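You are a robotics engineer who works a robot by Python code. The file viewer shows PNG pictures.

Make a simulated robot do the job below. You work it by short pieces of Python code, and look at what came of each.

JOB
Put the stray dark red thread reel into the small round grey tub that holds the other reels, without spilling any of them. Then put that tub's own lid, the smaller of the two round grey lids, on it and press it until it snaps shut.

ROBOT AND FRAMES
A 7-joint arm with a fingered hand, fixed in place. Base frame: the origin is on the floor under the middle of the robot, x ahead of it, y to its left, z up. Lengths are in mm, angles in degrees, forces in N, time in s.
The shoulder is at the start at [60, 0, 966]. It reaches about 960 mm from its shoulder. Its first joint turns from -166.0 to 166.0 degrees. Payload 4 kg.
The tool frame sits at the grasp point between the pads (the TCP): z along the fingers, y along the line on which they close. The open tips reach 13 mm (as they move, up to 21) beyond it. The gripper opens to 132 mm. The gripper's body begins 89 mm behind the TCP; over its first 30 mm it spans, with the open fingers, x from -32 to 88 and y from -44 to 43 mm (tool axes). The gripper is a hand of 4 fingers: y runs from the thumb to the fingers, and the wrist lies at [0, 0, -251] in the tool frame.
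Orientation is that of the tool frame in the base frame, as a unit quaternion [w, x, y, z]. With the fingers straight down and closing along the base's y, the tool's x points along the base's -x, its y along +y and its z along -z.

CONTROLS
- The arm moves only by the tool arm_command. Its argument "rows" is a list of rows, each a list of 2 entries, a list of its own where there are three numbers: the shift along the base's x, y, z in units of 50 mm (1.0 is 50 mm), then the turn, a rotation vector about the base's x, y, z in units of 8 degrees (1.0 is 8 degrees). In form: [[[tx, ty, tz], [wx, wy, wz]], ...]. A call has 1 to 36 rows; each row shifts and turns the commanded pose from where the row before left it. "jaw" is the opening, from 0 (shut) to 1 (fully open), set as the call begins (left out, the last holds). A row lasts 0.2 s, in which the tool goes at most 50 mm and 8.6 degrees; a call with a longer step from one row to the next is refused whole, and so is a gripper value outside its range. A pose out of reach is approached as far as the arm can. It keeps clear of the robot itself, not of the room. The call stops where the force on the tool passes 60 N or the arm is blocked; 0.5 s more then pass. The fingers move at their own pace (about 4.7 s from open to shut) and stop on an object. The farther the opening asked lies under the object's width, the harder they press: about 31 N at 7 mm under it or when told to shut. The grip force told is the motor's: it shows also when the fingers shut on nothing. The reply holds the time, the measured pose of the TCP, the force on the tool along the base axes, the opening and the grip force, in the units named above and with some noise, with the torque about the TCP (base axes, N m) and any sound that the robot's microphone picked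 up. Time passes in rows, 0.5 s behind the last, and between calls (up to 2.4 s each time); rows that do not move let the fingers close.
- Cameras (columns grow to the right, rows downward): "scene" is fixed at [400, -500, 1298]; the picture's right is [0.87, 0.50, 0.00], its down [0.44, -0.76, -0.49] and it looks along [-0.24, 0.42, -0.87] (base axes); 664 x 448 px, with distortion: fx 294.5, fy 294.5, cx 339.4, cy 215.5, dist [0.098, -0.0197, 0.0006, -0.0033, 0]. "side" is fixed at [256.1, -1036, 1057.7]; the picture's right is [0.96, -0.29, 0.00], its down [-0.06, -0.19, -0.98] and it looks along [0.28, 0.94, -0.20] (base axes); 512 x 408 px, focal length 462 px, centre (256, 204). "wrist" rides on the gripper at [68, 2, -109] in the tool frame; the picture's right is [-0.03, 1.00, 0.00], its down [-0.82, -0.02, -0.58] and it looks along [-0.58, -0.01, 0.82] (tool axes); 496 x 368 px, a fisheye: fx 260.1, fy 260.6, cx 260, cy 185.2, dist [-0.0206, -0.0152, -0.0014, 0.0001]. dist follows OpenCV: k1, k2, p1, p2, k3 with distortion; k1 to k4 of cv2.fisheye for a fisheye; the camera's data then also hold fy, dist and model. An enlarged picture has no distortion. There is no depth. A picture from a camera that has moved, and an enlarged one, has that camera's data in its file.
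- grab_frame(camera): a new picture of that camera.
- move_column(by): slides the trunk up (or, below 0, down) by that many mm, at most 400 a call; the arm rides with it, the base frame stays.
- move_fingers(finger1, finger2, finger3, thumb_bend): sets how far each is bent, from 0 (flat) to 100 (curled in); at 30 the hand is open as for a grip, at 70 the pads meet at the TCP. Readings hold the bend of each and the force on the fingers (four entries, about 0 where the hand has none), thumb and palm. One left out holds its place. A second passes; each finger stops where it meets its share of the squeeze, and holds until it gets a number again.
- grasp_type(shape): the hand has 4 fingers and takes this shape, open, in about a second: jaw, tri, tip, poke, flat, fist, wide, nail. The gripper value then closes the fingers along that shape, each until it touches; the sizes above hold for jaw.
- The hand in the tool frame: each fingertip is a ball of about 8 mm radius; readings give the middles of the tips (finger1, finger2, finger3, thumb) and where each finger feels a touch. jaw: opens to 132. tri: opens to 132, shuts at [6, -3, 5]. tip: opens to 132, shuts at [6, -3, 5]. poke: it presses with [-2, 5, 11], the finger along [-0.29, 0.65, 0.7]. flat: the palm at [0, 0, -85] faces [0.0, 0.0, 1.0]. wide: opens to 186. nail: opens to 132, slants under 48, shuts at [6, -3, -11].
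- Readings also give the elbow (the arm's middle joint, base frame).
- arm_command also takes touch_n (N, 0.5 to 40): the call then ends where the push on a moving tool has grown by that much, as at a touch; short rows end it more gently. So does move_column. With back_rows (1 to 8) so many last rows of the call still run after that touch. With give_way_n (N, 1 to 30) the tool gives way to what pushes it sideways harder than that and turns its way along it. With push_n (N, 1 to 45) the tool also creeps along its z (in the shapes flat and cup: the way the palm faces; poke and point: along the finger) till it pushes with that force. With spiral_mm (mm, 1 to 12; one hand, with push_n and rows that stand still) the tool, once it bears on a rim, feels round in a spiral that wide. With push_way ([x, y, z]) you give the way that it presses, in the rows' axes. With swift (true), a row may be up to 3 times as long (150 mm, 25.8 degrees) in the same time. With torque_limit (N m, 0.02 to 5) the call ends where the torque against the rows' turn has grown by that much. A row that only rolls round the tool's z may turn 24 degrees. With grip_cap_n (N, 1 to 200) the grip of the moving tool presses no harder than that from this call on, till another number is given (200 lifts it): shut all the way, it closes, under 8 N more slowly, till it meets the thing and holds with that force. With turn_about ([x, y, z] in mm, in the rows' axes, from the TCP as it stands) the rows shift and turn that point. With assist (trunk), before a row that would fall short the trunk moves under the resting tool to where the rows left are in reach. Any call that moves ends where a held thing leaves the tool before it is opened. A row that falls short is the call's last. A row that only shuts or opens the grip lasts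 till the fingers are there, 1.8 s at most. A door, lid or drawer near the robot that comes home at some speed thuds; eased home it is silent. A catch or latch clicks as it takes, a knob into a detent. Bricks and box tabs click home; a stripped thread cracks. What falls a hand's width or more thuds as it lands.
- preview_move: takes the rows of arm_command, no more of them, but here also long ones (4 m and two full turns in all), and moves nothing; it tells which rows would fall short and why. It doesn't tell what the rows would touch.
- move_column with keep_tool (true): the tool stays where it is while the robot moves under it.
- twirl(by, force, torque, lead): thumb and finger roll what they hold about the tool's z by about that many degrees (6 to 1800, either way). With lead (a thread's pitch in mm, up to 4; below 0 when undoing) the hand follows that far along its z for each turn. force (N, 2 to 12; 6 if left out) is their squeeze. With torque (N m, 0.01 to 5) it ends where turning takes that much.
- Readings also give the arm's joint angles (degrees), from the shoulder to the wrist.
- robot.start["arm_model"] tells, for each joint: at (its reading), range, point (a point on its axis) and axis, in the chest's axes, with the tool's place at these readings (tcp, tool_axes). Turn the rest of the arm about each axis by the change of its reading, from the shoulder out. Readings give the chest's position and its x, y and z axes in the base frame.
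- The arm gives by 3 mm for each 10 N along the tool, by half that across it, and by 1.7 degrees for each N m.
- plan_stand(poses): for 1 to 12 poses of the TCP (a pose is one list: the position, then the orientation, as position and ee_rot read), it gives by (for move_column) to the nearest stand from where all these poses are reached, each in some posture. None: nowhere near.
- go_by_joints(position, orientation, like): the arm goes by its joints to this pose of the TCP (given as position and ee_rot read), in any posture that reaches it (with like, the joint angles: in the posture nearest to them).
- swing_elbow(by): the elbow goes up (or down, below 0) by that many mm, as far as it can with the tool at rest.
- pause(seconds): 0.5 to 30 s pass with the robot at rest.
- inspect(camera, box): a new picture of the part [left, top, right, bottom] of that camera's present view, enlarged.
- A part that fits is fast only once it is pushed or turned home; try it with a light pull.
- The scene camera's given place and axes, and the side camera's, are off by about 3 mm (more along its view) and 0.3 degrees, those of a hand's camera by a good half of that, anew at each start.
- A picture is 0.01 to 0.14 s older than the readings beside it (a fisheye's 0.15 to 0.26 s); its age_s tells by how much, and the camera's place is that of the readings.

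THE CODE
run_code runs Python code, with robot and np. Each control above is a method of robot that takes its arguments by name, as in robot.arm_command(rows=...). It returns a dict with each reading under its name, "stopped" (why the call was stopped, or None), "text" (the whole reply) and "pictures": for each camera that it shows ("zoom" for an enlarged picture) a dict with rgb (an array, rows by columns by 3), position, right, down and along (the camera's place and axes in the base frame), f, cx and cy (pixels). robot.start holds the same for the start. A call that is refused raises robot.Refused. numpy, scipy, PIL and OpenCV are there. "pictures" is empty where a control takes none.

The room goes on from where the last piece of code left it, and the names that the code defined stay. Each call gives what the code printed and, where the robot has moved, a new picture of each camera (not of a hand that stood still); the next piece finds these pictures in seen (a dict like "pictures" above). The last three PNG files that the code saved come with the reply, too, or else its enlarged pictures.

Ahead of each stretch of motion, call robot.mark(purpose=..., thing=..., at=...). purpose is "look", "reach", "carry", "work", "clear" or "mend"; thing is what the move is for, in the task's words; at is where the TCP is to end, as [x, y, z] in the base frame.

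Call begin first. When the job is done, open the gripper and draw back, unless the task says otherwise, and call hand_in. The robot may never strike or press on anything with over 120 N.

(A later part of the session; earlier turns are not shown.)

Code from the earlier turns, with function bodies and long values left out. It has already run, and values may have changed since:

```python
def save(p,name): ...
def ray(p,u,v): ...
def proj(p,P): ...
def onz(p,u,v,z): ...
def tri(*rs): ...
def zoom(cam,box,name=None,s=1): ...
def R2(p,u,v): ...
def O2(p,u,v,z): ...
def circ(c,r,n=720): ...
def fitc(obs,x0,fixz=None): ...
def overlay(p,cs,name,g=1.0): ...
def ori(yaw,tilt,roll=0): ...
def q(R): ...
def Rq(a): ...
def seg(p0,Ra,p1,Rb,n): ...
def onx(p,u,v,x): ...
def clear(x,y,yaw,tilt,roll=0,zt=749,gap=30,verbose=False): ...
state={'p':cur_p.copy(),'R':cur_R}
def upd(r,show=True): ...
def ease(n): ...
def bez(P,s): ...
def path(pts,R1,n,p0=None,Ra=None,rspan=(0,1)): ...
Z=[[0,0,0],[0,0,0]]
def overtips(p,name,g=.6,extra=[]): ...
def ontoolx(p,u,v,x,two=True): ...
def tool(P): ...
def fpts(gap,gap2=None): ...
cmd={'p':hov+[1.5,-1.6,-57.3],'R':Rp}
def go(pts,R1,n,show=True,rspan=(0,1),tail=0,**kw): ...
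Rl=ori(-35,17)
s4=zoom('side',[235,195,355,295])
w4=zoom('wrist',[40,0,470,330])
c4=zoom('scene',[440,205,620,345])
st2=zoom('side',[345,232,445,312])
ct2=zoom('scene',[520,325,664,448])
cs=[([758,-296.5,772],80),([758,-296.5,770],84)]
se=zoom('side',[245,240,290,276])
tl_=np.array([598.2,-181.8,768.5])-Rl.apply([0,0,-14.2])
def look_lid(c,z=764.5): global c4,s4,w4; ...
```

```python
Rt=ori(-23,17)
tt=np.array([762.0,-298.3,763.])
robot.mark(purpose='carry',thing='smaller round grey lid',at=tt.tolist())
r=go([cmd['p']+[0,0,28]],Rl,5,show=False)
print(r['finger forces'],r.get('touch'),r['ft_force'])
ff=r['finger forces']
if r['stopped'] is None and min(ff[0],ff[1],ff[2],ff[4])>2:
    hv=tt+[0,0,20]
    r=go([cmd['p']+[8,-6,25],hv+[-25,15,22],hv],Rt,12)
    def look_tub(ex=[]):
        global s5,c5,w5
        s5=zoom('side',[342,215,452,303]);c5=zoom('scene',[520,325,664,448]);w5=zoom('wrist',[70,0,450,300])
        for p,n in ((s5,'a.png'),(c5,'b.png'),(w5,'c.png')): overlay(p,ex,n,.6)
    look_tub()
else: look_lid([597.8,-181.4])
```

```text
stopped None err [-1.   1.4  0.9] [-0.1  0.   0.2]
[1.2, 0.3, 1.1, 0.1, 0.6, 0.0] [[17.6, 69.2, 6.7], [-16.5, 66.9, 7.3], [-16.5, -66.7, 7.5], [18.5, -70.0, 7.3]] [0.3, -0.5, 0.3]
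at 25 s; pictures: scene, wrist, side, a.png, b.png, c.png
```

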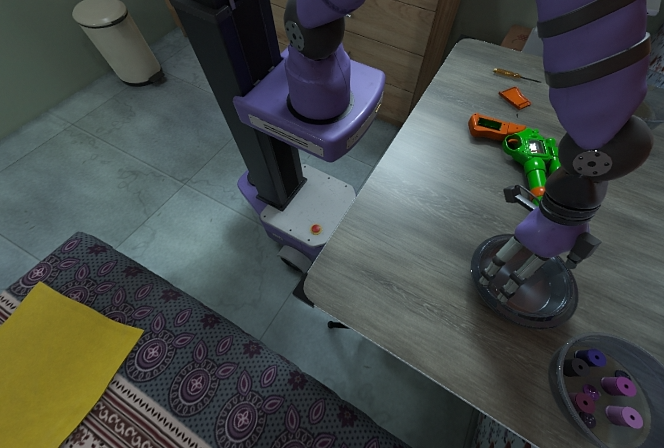

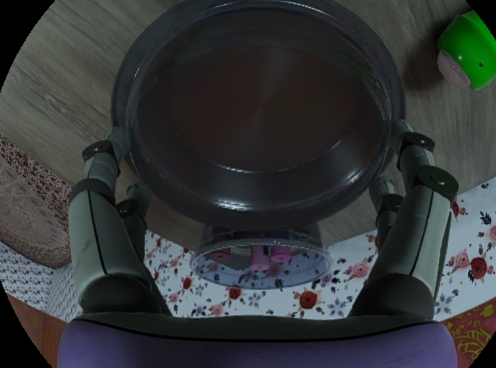

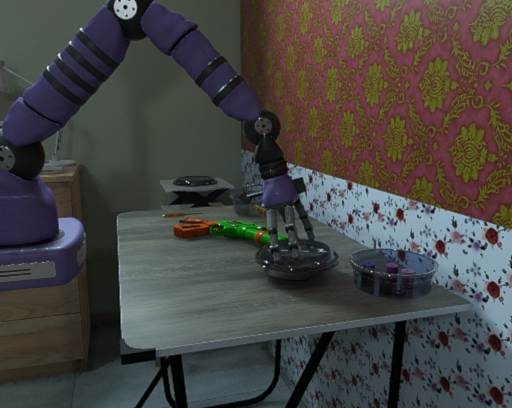

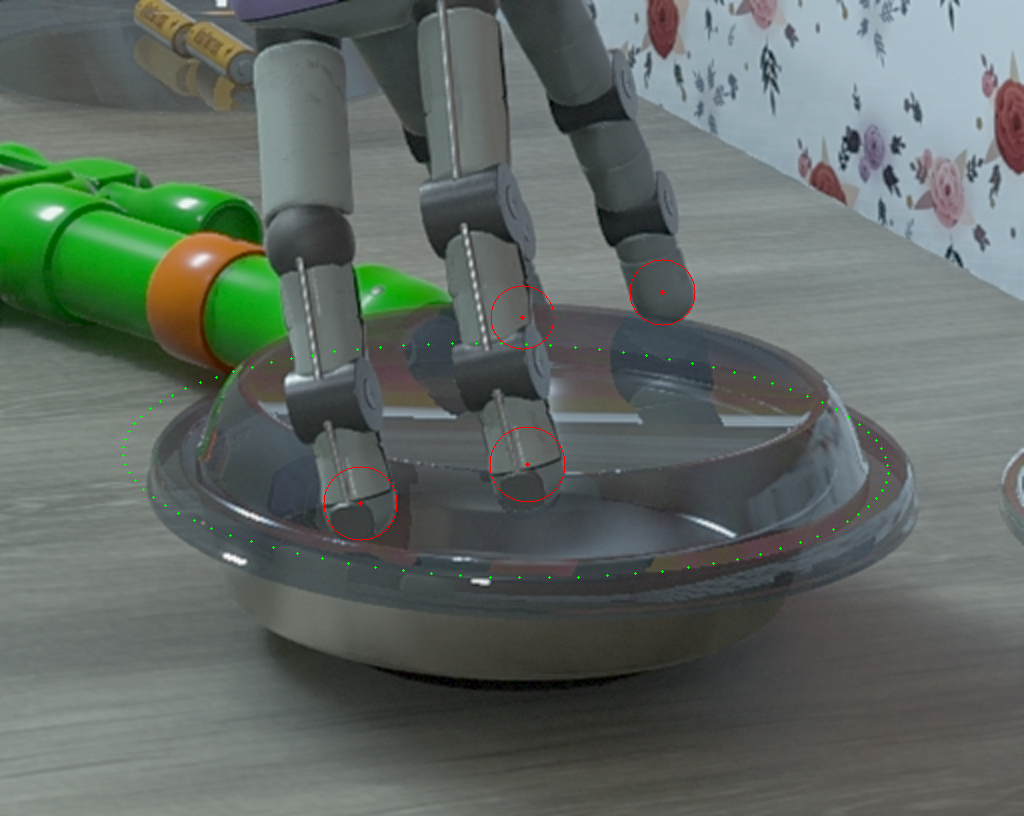

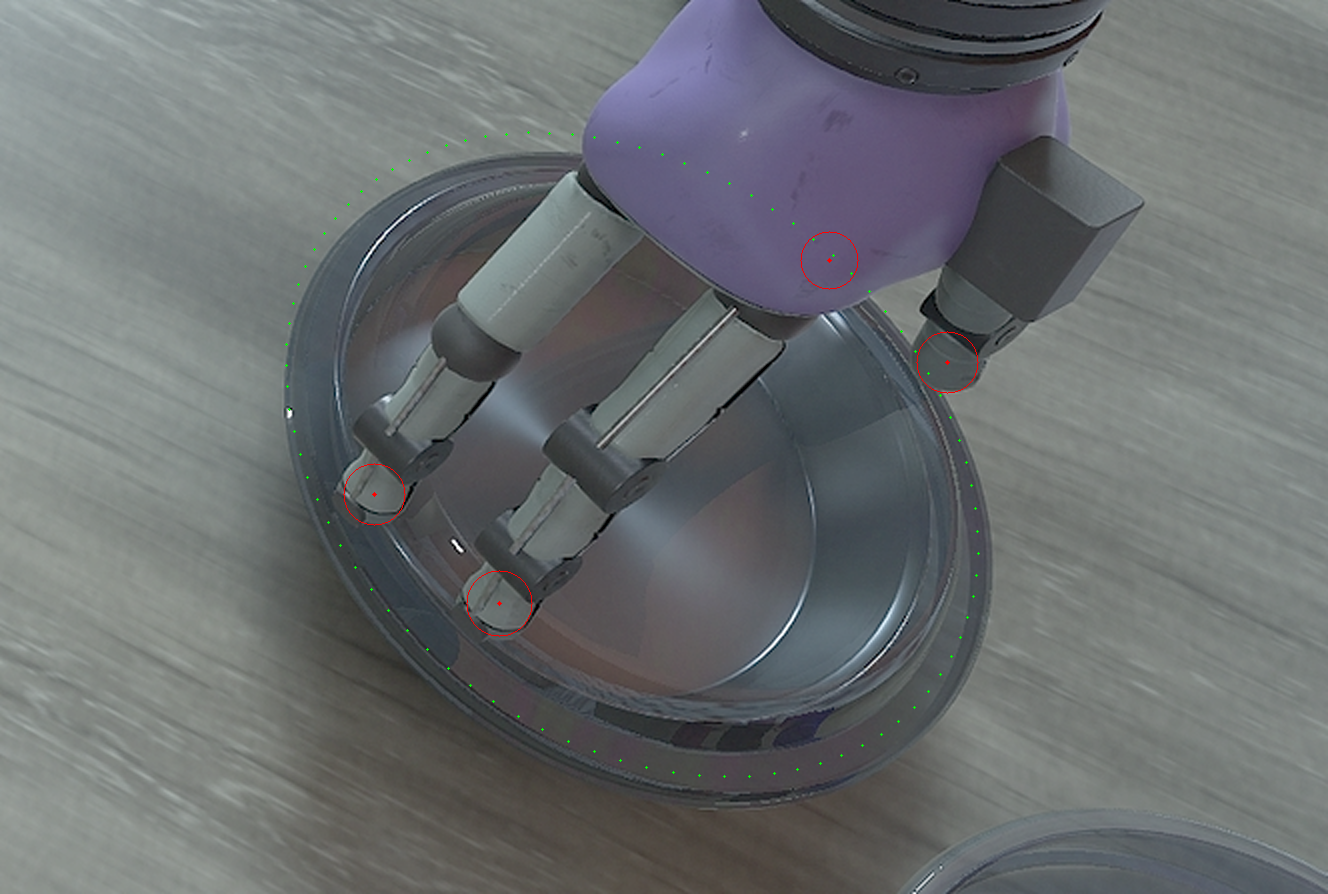

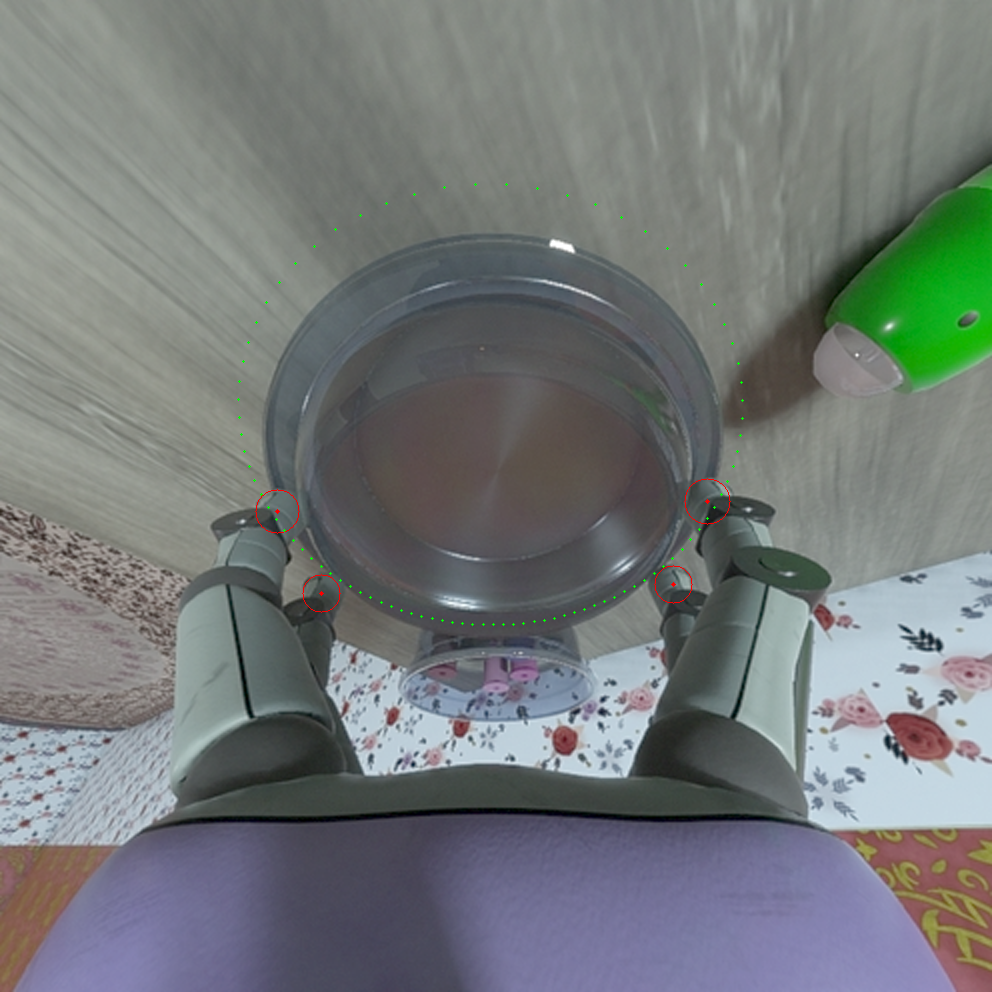

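```python
print(r['text'])
pg=np.array([603.7,-182.5,755.2]);Rgq=Rq([0.144,0.296,0.943,-0.043])
for n,a,b in [('f3 PIP',(497,300),(562,520)),('f3 DIP',(516,464),(480,613)),('f3 tip',(500,582),(406,648)),('th DIP',(340,491),(344,499)),('th tip',(329,605),(296,530)),('th PIP',(298,345),(414,380))]:
    P,e=tri(R2(s4,*a),R2(c4,*b));print(n,P.round(1),e,Rgq.inv().apply(P-pg).round(1))
print('now')
for n,a,b in [('f3 PIP',(516,205),(637,486)),('f3 DIP',(541,372),(556,580)),('f3 tip',(526,468),(500,602)),('th DIP',(371,398),(430,463)),('th tip',(357,505),(375,492)),('th PIP',(308,240),(476,343))]:
    P,e=tri(R2(s4,*a),R2(c4,*b));print(n,P.round(1),e,tool(P))
obs=[(c4,[(285,390),(400,186),(540,153),(992,570),(950,705),(850,778),(950,420),(320,260)]),(s4,[(149,470),(916,490),(190,408),(880,425)])]
print(fitc(obs,[603,-186,764,87]));print(fitc(obs,[603,-186,764,87],764))
print(fitc([(s4,[(228,380),(830,395),(600,309),(620,473),(750,452),(420,462),(280,432),(720,327),(400,313)])],[603,-186,782,66],781.9))
sl2=zoom('side',[248,222,348,302]);overlay(sl2,[],'a.png',.5)
```

```text
clock: 24.8
position: [600.6, -182.8, 783.8]
ee_rot: [0.141, 0.296, 0.944, -0.045]
ft_force: [0.3, -0.5, 0.3]
torque: [0.03, 0.0, 0.0]
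finger_gap: 129.5
gripper_force: 1.5
shape: wide
bend: [29.0, 31.0, 31.0, 29.0]
finger forces: [1.2, 0.3, 1.1, 0.1, 0.6, 0.0]
fingertips: [[18.3, 74.9, 4.4], [-18.1, 73.4, 5.3], [-18.4, -72.1, 4.2], [18.3, -76.2, 4.4]]
touch: [[17.6, 69.2, 6.7], [-16.5, 66.9, 7.3], [-16.5, -66.7, 7.5], [18.5, -70.0, 7.3]]
joint angles: [13.2, 36.5, -4.2, 100.9, -6.4, 26.5, -66.1]
elbow: [303.2, -59.8, 1240.1]
joints allow a turn about the tool's z of: [290.0, -150.0]
trunk travel left (down, up): [-411.0, 179.0]
chest position: [0.9, 0.1, 965.6]
chest axes: [[1.0, -0.0001, -0.0002], [0.0001, 1.0, 0.0], [0.0002, 0.0, 1.0]]
f3 PIP [ 571.  -242.8  818.7] [0.3, 0.3] [-26.1 -67.9 -58.6]
f3 DIP [ 570.2 -258.6  787.7] [0.3, 0.3] [-25.  -81.4 -26.6]
f3 tip [ 564.3 -265.6  764.9] [0.3, 0.3] [-17.4 -90.7  -5.1]
th DIP [ 535.9 -244.3  780.5] [0.3, 0.3] [ 11.8 -89.3 -30.6]
th tip [ 533.4 -246.5  756.5] [0.2, 0.2] [ 19.7 -92.7  -7.9]
th PIP [ 535.2 -218.8  805.2] [0.2, 0.2] [ 19.  -68.7 -58.6]
now
f3 PIP [ 577.  -236.7  837.3] [0.6, 0.6] [-26.6 -57.8 -47.7]
f3 DIP [ 578.4 -250.1  804.4] [0.2, 0.2] [-25.3 -67.9 -13.7]
f3 tip [ 575.  -252.   784.3] [0.1, 0.1] [-17.8 -71.4   5. ]
th DIP [ 547.  -232.8  796.5] [0.0, 0.0] [ 11.1 -71.7 -16.5]
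th tip [ 543.5 -235.1  773.9] [0.2, 0.2] [ 19.2 -75.6   4.6]
th PIP [ 538.9 -214.9  827.2] [0.1, 0.1] [ 18.2 -61.7 -50.8]
(array([ 601.5, -186.3,  763.4,   87.3]), array([ 4.7,  0.9, -1. ,  3.1,  0.1, -6.5, -1.1,  3.4, -5.1,  2.1, -3.5,
        4.1]))
(array([  601.2,  -186.9, -2220.2,    87.2]), array([ 4.4,  1.1, -0.7,  3.4, -0. , -6.8, -0.8,  3.4, -4.5,  3. , -5.1,
        2.8]))
(array([ 601. , -187.8, -225. ,   67.3]), array([ 2.1,  1.8, -2.1, -0.9, -1. , -5. ,  1.1,  0.3, -5.1]))
at 25 s; pictures: a.png
```

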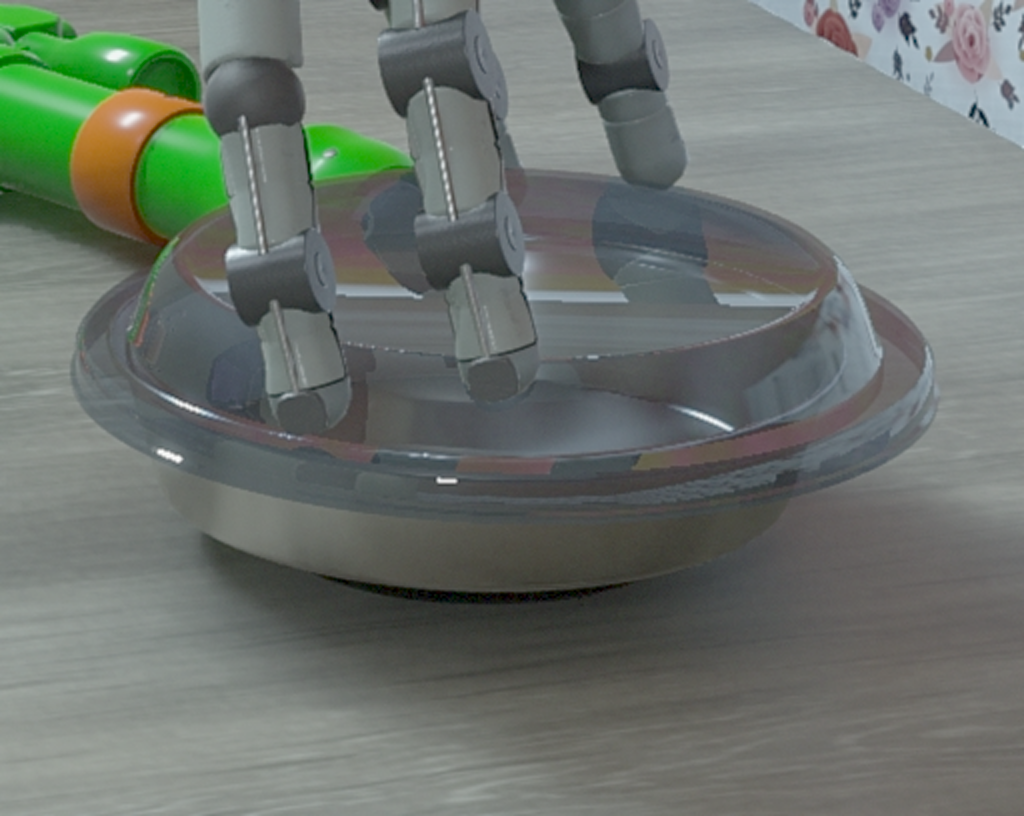

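```python
Rl=ori(-35,16)
tl_=np.array([601.4,-187.5,768.0])-Rl.apply([0,-1.5,-18.9])
print(tl_)
robot.mark(purpose='mend',thing='smaller round grey lid',at=tl_.round(1).tolist())
mid=tl_+[0,0,30]
rows=path([mid+[0,0,5],mid],Rl,7,cmd['p'],cmd['R'])
rows=[Z]+rows+path([tl_],Rl,8,mid,Rl)
r=upd(robot.arm_command(rows=rows,jaw=1.0,touch_n=3))
print(r['stopped'])
cmd={'p':tl_.copy(),'R':Rl} if r['stopped'] is None else {'p':state['p'].copy(),'R':state['R']}
look_lid([601.3,-186.8],764)
```

```text
[ 606.52777493 -189.25934478  749.83215395]
clock: 29.5
position: [605.5, -187.8, 749.9]
ee_rot: [0.135, 0.296, 0.944, -0.046]
ft_force: [0.2, -0.1, -0.5]
torque: [-0.01, -0.03, -0.02]
finger_gap: 185.7
gripper_force: 0.0
shape: wide
bend: [4.0, 2.0, 1.0, 0.0]
finger forces: [0.1, 0.0, 0.0, 0.1, 0.0, 0.1]
fingertips: [[18.3, 101.2, -11.6], [-17.2, 102.3, -12.9], [-17.5, -103.2, -12.6], [17.5, -101.7, -13.6]]
joint angles: [13.7, 40.9, -4.0, 99.4, -6.6, 24.5, -66.1]
elbow: [319.6, -66.8, 1219.0]
joints allow a turn about the tool's z of: [290.0, -150.0]
trunk travel left (down, up): [-411.0, 179.0]
chest position: [0.9, 0.1, 965.6]
chest axes: [[1.0, -0.0001, -0.0002], [0.0001, 1.0, 0.0], [0.0002, 0.0, 1.0]]
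None
at 30 s; pictures: scene, wrist, side, a.png, b.png, c.png
```

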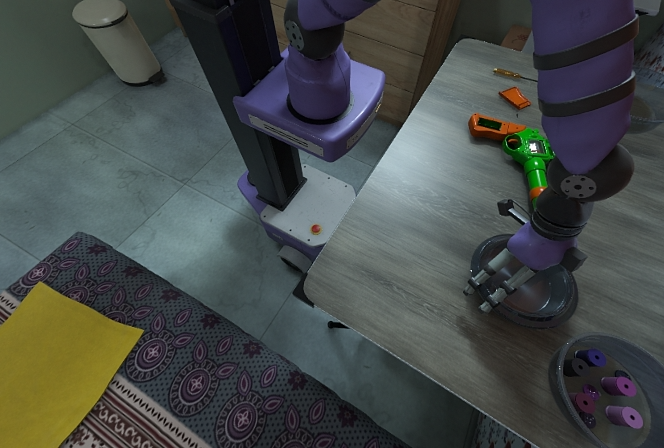

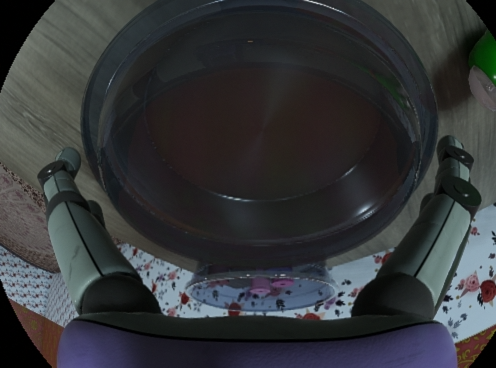

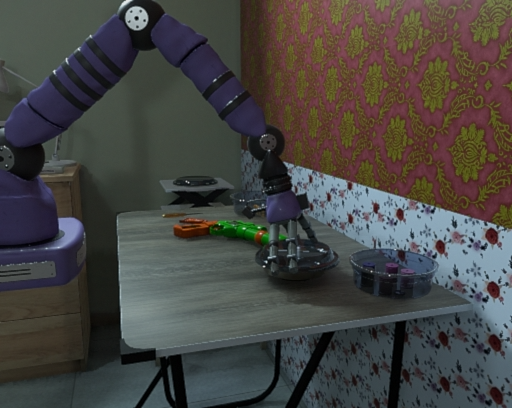

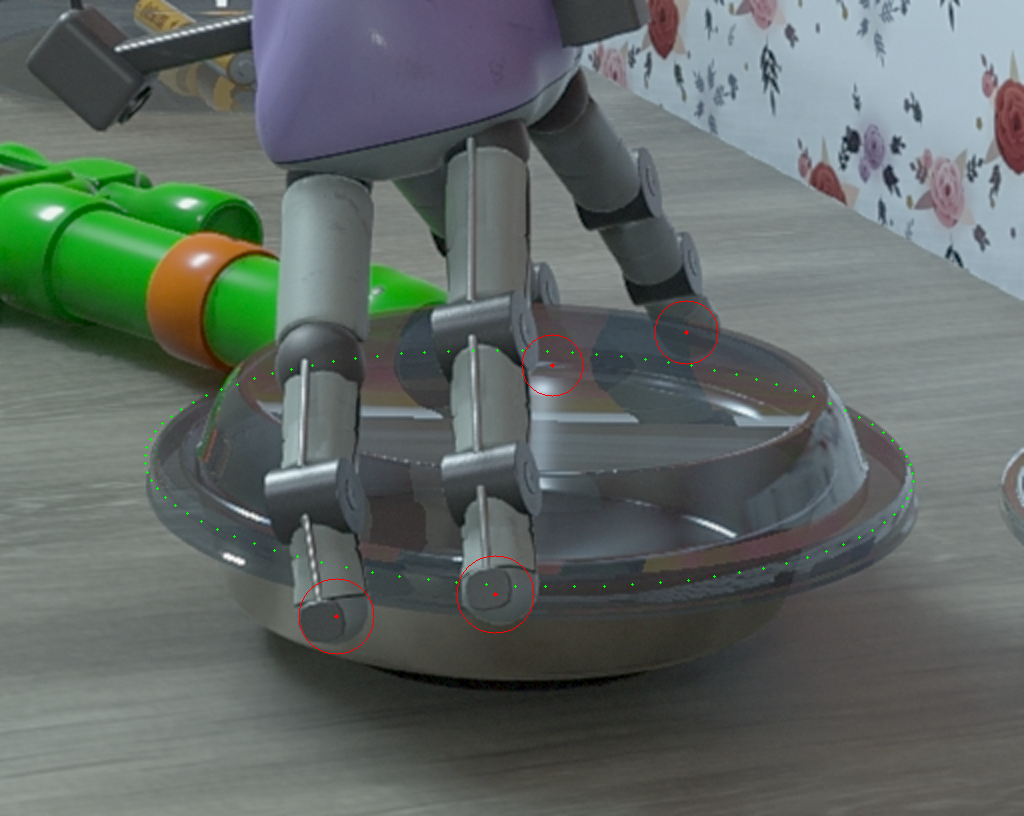

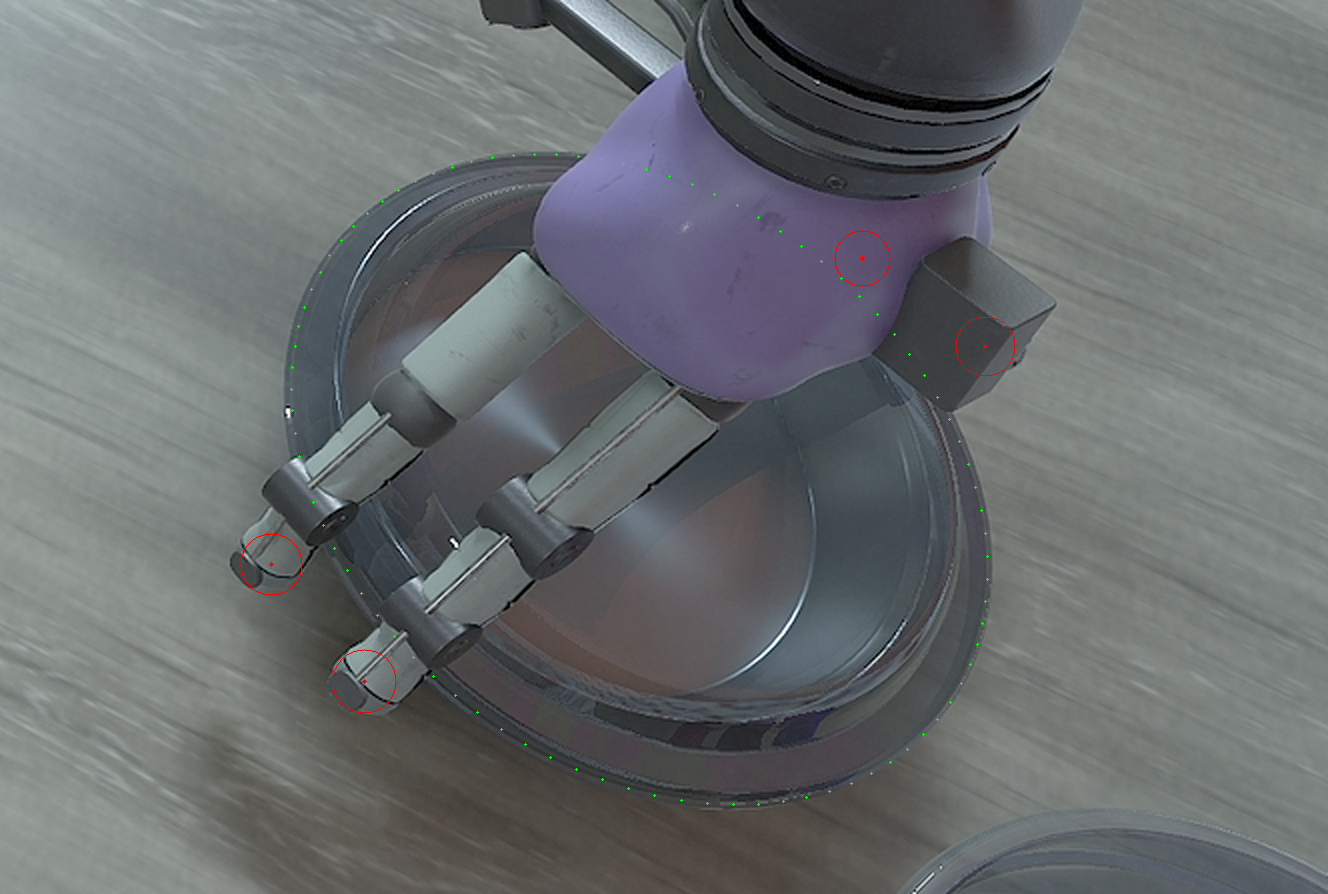

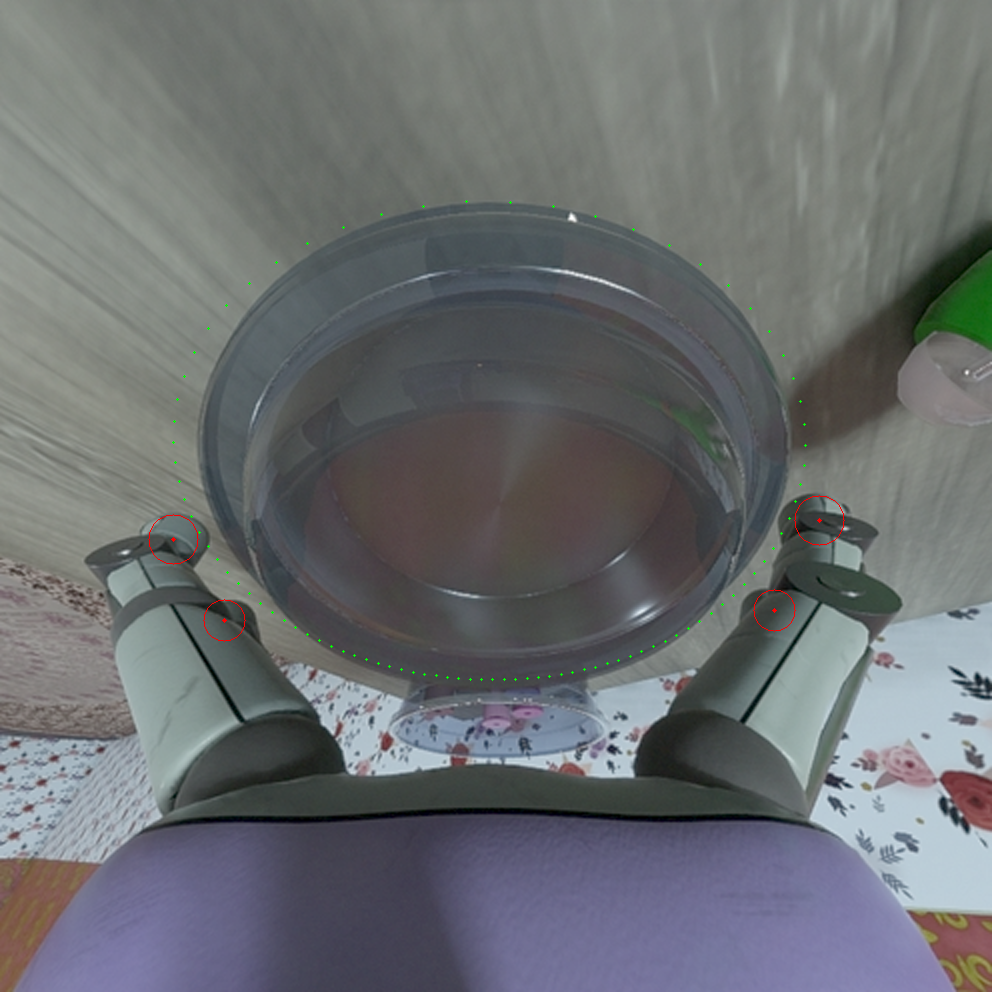

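```python
r=upd(robot.arm_command(rows=[Z,Z,Z],jaw=158/186,grip_cap_n=4))
def wz(r):
    out=[]
    for t in r.get('touch') or []:
        out.append(None if t is None or isinstance(t,str) else round(float((state['p']+state['R'].apply(t))[2]),1))
    return out,(state['p']+state['R'].apply(r['fingertips']))[:,2].round(1)
print(wz(r))
look_lid([601.3,-186.8],764)
```

```text
clock: 30.9
position: [605.4, -188.2, 750.0]
ee_rot: [0.135, 0.296, 0.944, -0.046]
ft_force: [-0.2, 0.0, 2.3]
mean force: [-0.26, 0.09, 0.93]
torque: [-0.05, 0.04, -0.01]
finger_gap: 171.3
gripper_force: 4.8
shape: wide
bend: [12.0, 14.0, 12.0, 0.0]
finger forces: [4.3, 2.3, 2.7, 0.0, 4.1, 0.0]
fingertips: [[18.4, 93.5, -6.6], [-18.2, 91.1, -5.8], [-18.1, -94.0, -6.8], [18.4, -93.2, -8.2]]
touch: [[16.8, 83.0, -19.3], [-15.7, 84.1, -9.1], [-16.3, -87.0, -6.8], [16.9, -86.0, -17.1]]
joint angles: [13.7, 40.8, -4.1, 99.4, -6.6, 24.6, -66.0]
elbow: [319.6, -66.8, 1219.0]
joints allow a turn about the tool's z of: [290.0, -150.0]
trunk travel left (down, up): [-411.0, 179.0]
chest position: [0.8, 0.1, 965.6]
chest axes: [[1.0, -0.0001, -0.0001], [0.0001, 1.0, 0.0], [0.0001, 0.0, 1.0]]
([763.2, 762.6, 761.7, 762.2], array([750.5, 760.1, 762.3, 753.3]))
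at 31 s; pictures: scene, wrist, side, a.png, b.png, c.png
```

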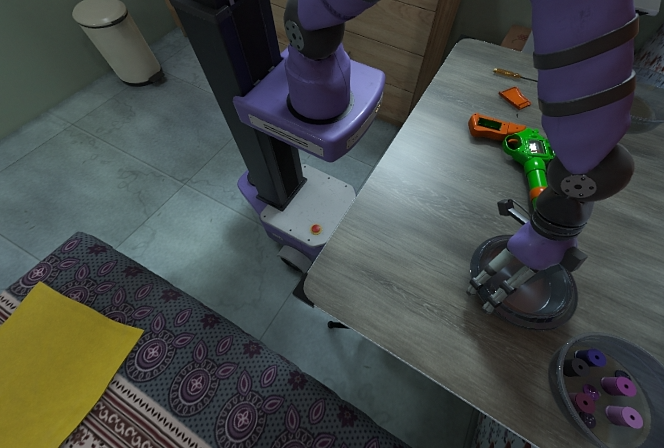

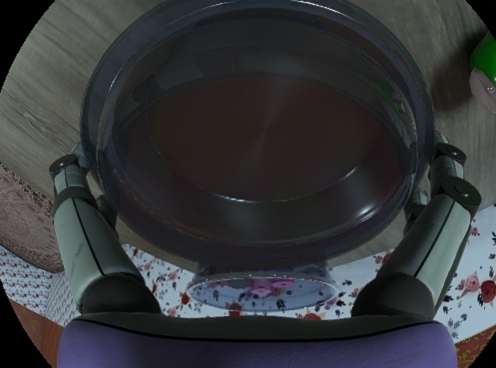

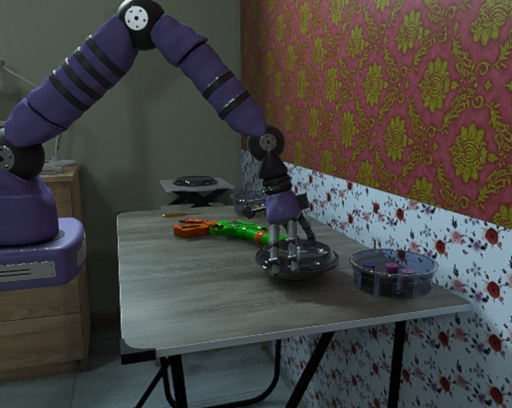

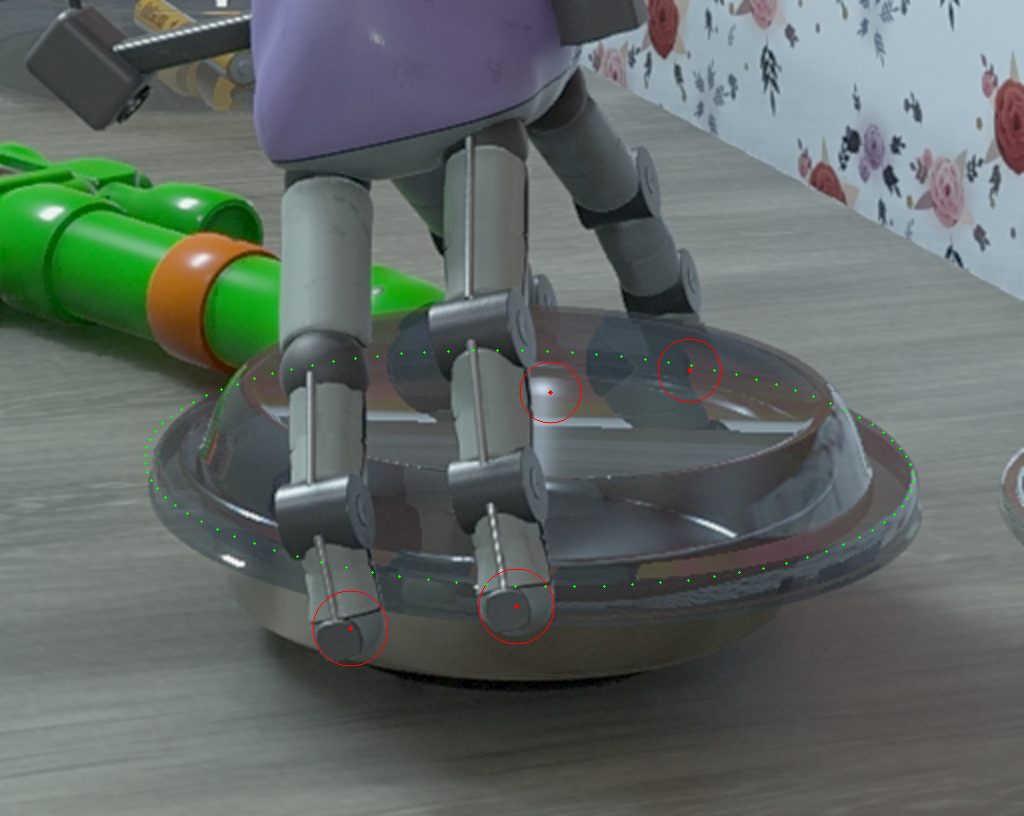

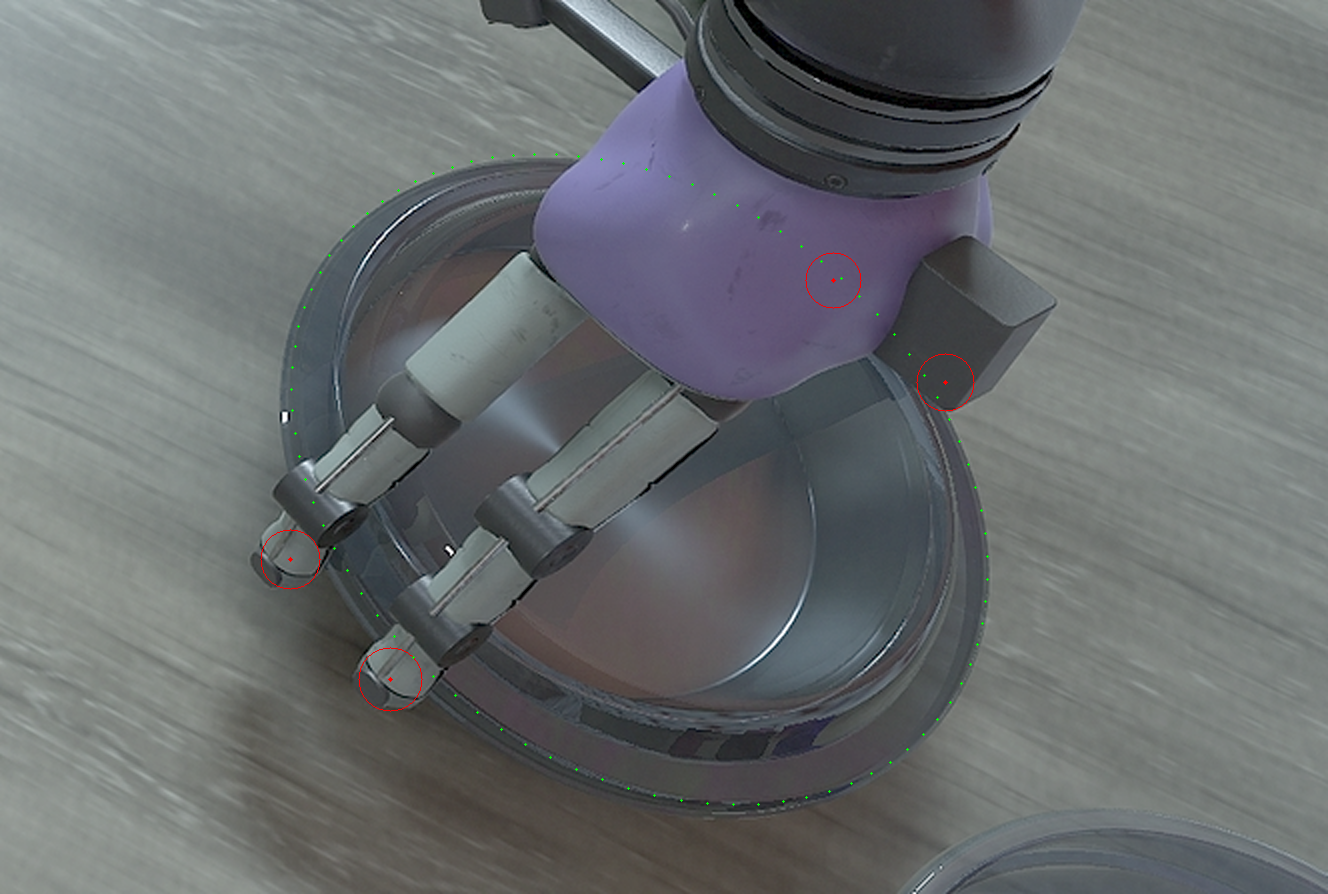

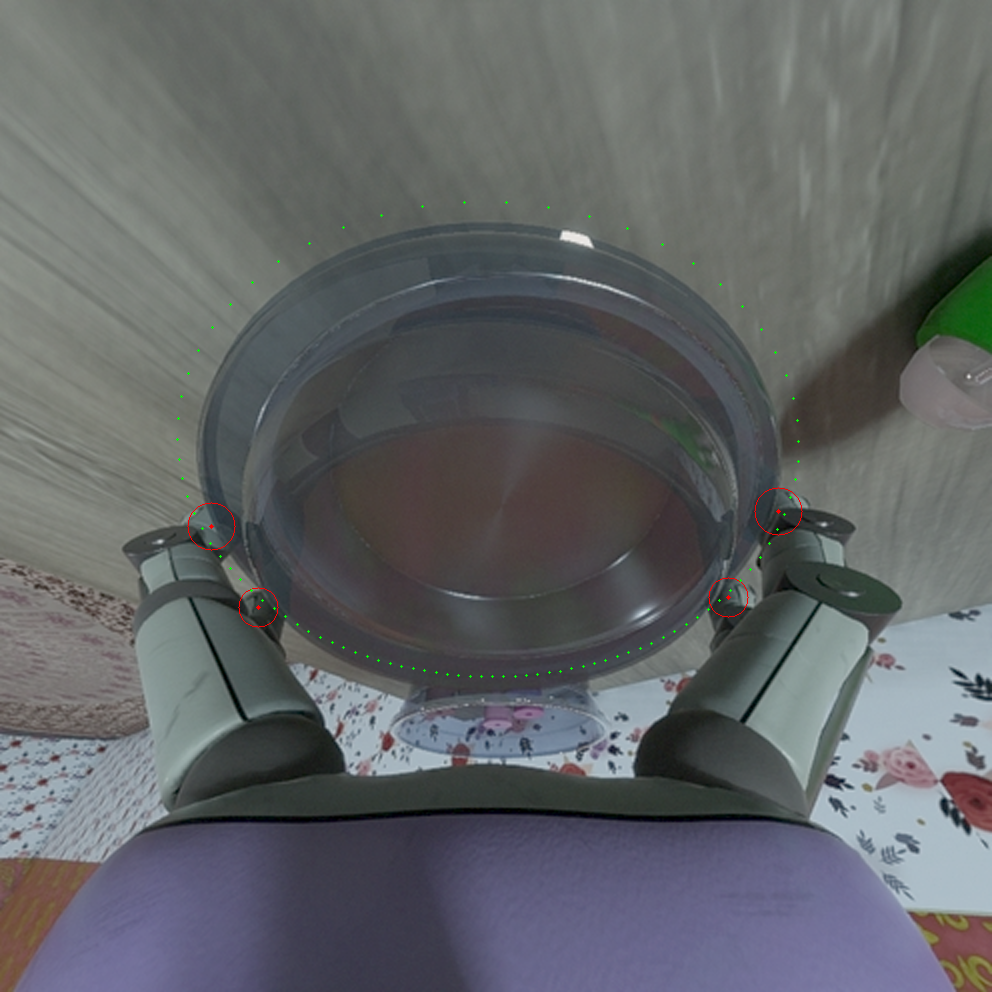

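```python
robot.mark(purpose='carry',thing='smaller round grey lid',at=[762.5,-297,759])
r=go([cmd['p']+[0,0,16]],Rl,3)
print(wz(r))
look_lid([601.3,-188.3],780)
```

```text
clock: 32.0
position: [606.6, -188.2, 765.7]
ee_rot: [0.134, 0.296, 0.945, -0.045]
ft_force: [0.5, 0.1, -0.4]
torque: [0.02, 0.0, 0.0]
finger_gap: 171.6
gripper_force: 3.8
shape: wide
bend: [12.0, 14.0, 12.0, 0.0]
finger forces: [4.2, 2.2, 2.5, 0.1, 3.9, 0.0]
fingertips: [[18.4, 93.5, -6.6], [-18.2, 91.1, -5.8], [-18.1, -94.0, -6.8], [18.4, -93.2, -8.2]]
touch: [[17.3, 83.1, -18.9], [-16.5, 83.8, -8.9], [-15.9, -87.3, -6.8], [17.3, -86.5, -17.1]]
joint angles: [13.9, 39.3, -3.8, 99.0, -6.6, 26.5, -66.3]
elbow: [315.8, -66.1, 1227.9]
joints allow a turn about the tool's z of: [290.0, -150.0]
trunk travel left (down, up): [-411.0, 179.0]
chest position: [0.9, 0.1, 965.6]
chest axes: [[1.0, -0.0001, -0.0002], [0.0001, 1.0, 0.0], [0.0002, 0.0, 1.0]]
stopped None err [ 0.1  1.1 -0.1] [-0.4 -0.   0.2]
([778.5, 778.4, 777.2, 777.8], array([766.4, 775.8, 777.8, 769. ]))
at 32 s; pictures: scene, wrist, side, a.png, b.png, c.png
```

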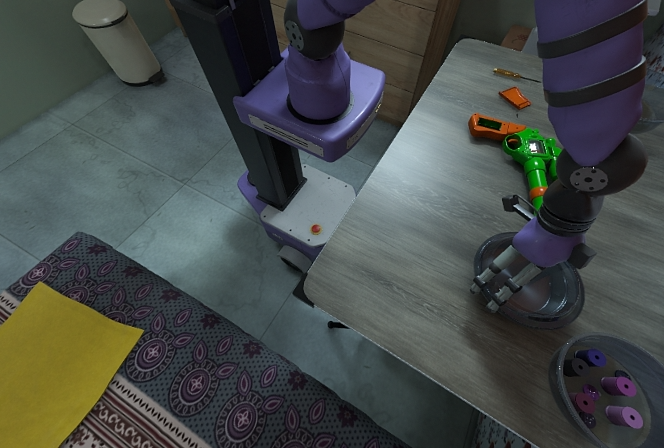

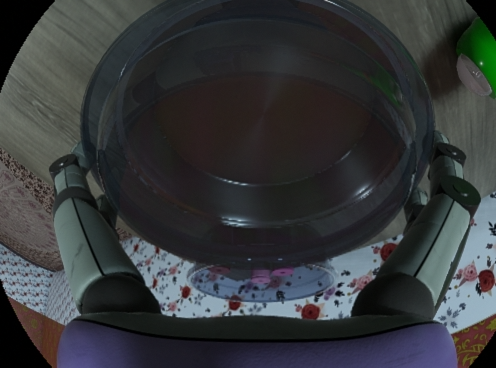

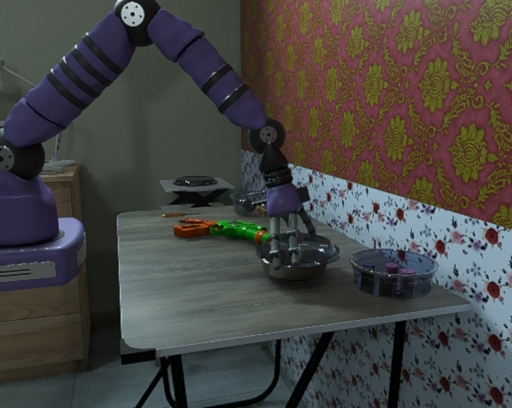

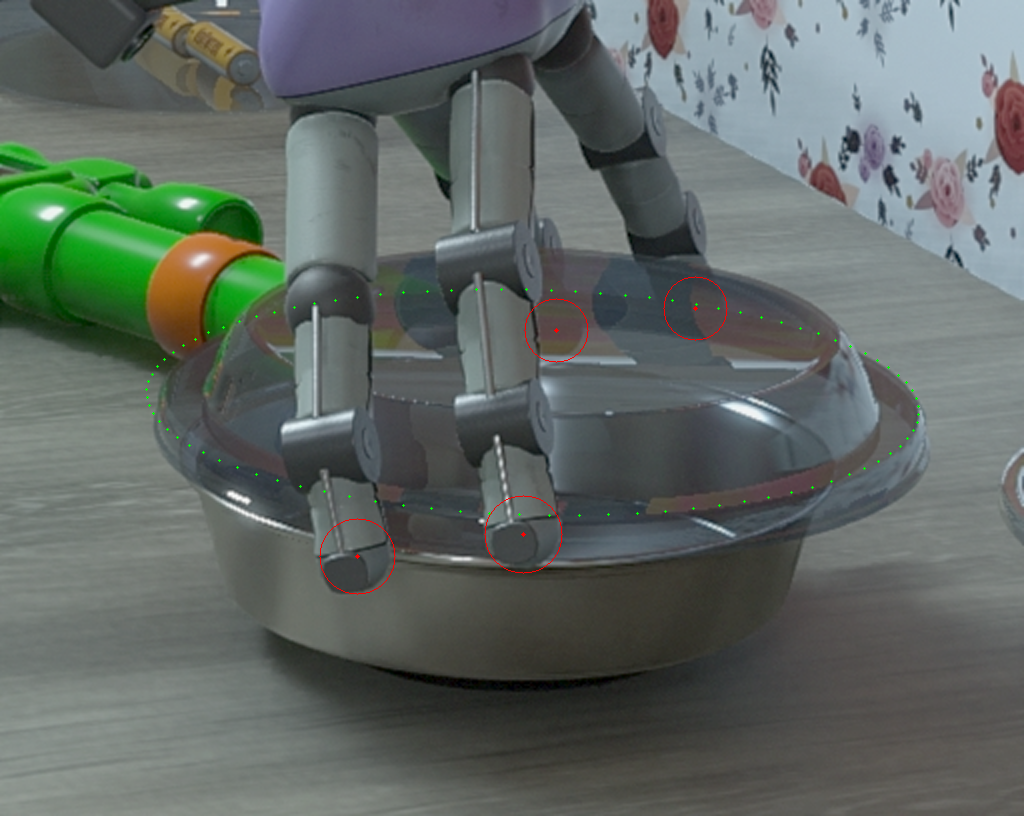

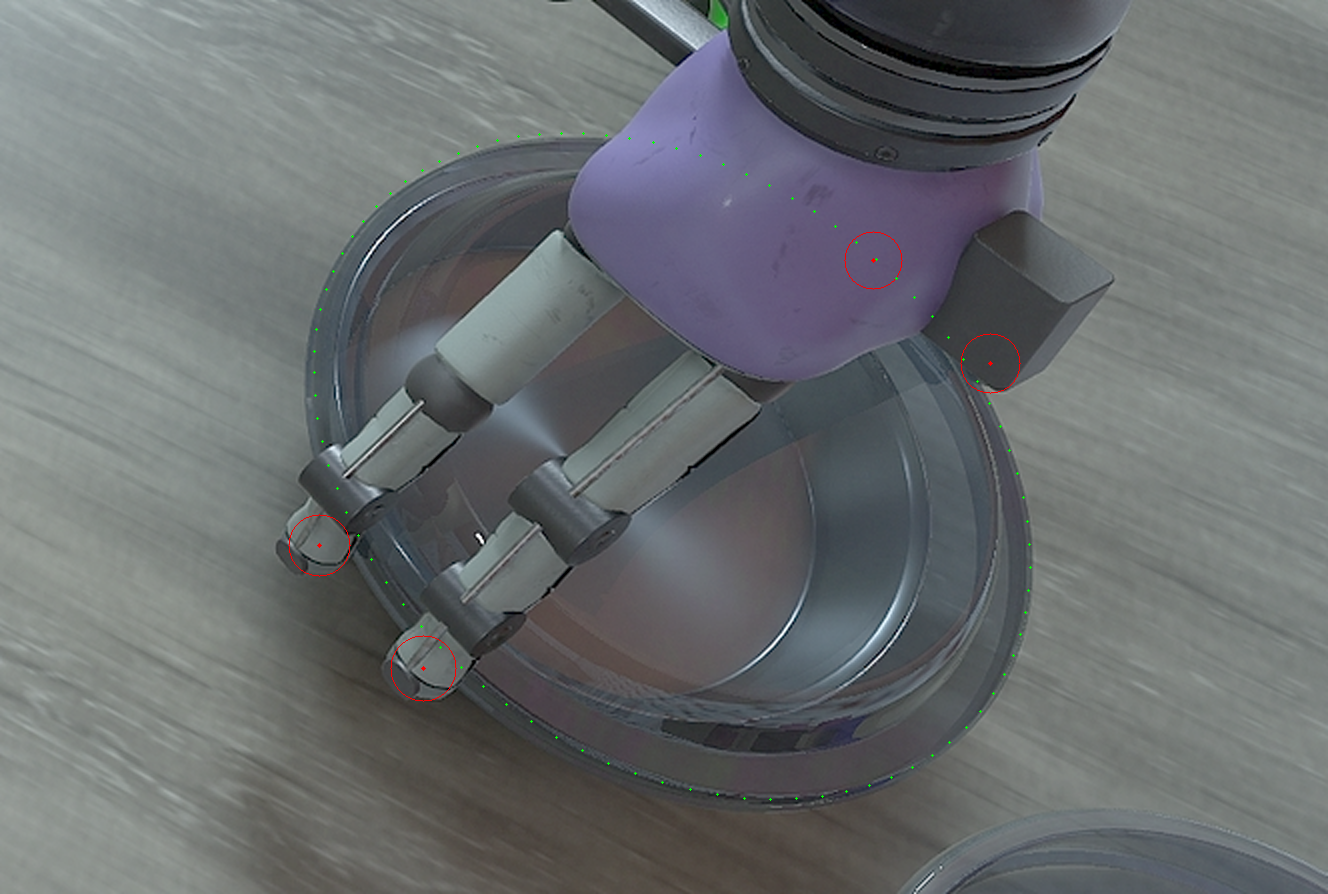

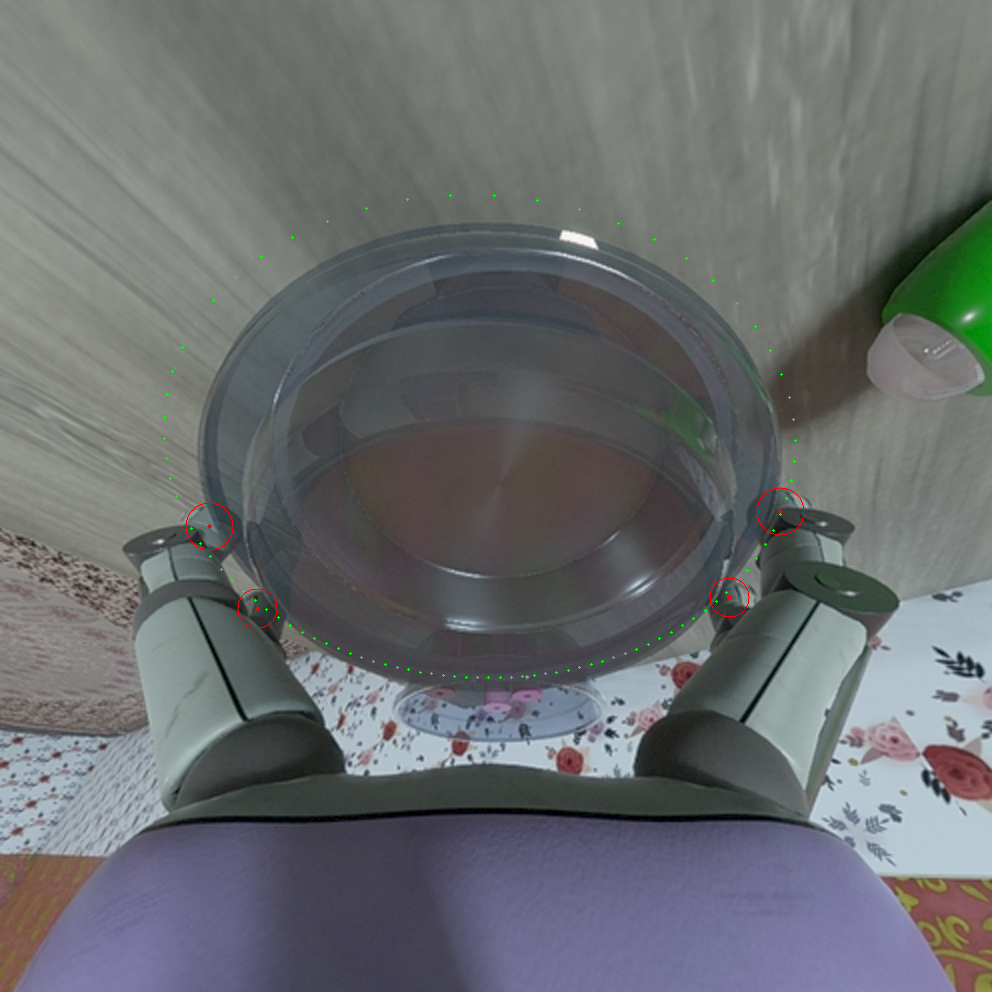

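```python
Rt=ori(-23,16.3)
tt=np.array([757.3+3.9,-296.4-.3,759.])
hv=tt+[0,0,20]
robot.mark(purpose='carry',thing='smaller round grey lid',at=tt.tolist())
pts=[cmd['p']+[8,-6,32],hv+[-25,16,22],hv]
print(robot.preview_move(rows=path(pts,Rt,12,cmd['p'],cmd['R']))['text']);print(state['P'].round(0).tolist())
r=go(pts,Rt,12)
print(wz(r))
def look_tub(ex=[]):
    global s5,c5,w5
    s5=zoom('side',[342,220,448,304]);c5=zoom('scene',[520,320,664,448]);w5=zoom('wrist',[50,20,470,300])
    for p,n in ((s5,'a.png'),(c5,'b.png'),(w5,'c.png')): overlay(p,ex,n,.6)
look_tub()
```

```text
every row is in reach
fingertips at the last pose, as now bent (base frame): [[780.0, -202.0, 780.0], [811.0, -217.0, 789.0], [739.0, -387.0, 790.0], [706.0, -373.0, 781.0]]
[[607.0, -189.0, 766.0], [608.0, -190.0, 769.0], [613.0, -194.0, 776.0], [625.0, -202.0, 782.0], [641.0, -214.0, 788.0], [660.0, -227.0, 791.0], [681.0, -242.0, 793.0], [702.0, -257.0, 793.0], [722.0, -270.0, 791.0], [739.0, -282.0, 789.0], [751.0, -290.0, 785.0], [759.0, -295.0, 781.0], [761.0, -297.0, 779.0]]
clock: 34.8
position: [761.7, -295.9, 778.0]
ee_rot: [0.138, 0.198, 0.97, -0.029]
ft_force: [-0.2, -0.5, -0.1]
torque: [0.03, -0.01, -0.01]
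finger_gap: 171.6
gripper_force: 4.0
shape: wide
bend: [12.0, 14.0, 12.0, 0.0]
finger forces: [4.2, 2.3, 2.5, 0.0, 3.9, 0.1]
fingertips: [[18.4, 93.5, -6.6], [-18.2, 91.1, -5.8], [-18.1, -94.0, -6.8], [18.4, -93.2, -8.2]]
touch: [[16.8, 83.2, -19.8], [-16.5, 84.3, -8.4], [-16.2, -86.7, -7.2], [17.6, -85.7, -17.7]]
joint angles: [24.4, 70.1, 5.8, 32.9, -6.3, 60.9, -87.8]
elbow: [392.4, -143.9, 1058.2]
joints allow a turn about the tool's z of: [270.0, -90.0]
trunk travel left (down, up): [-411.0, 179.0]
chest position: [0.9, 0.1, 965.6]
chest axes: [[1.0, -0.0001, -0.0002], [0.0001, 1.0, 0.0], [0.0002, 0.0, 1.0]]
stopped None err [ 0.5  0.8 -1. ] [-0.1  0.1 -0.1]
([792.2, 790.5, 789.6, 790.2], array([779. , 788.5, 789.7, 780.9]))
at 35 s; pictures: scene, wrist, side, a.png, b.png, c.png
```

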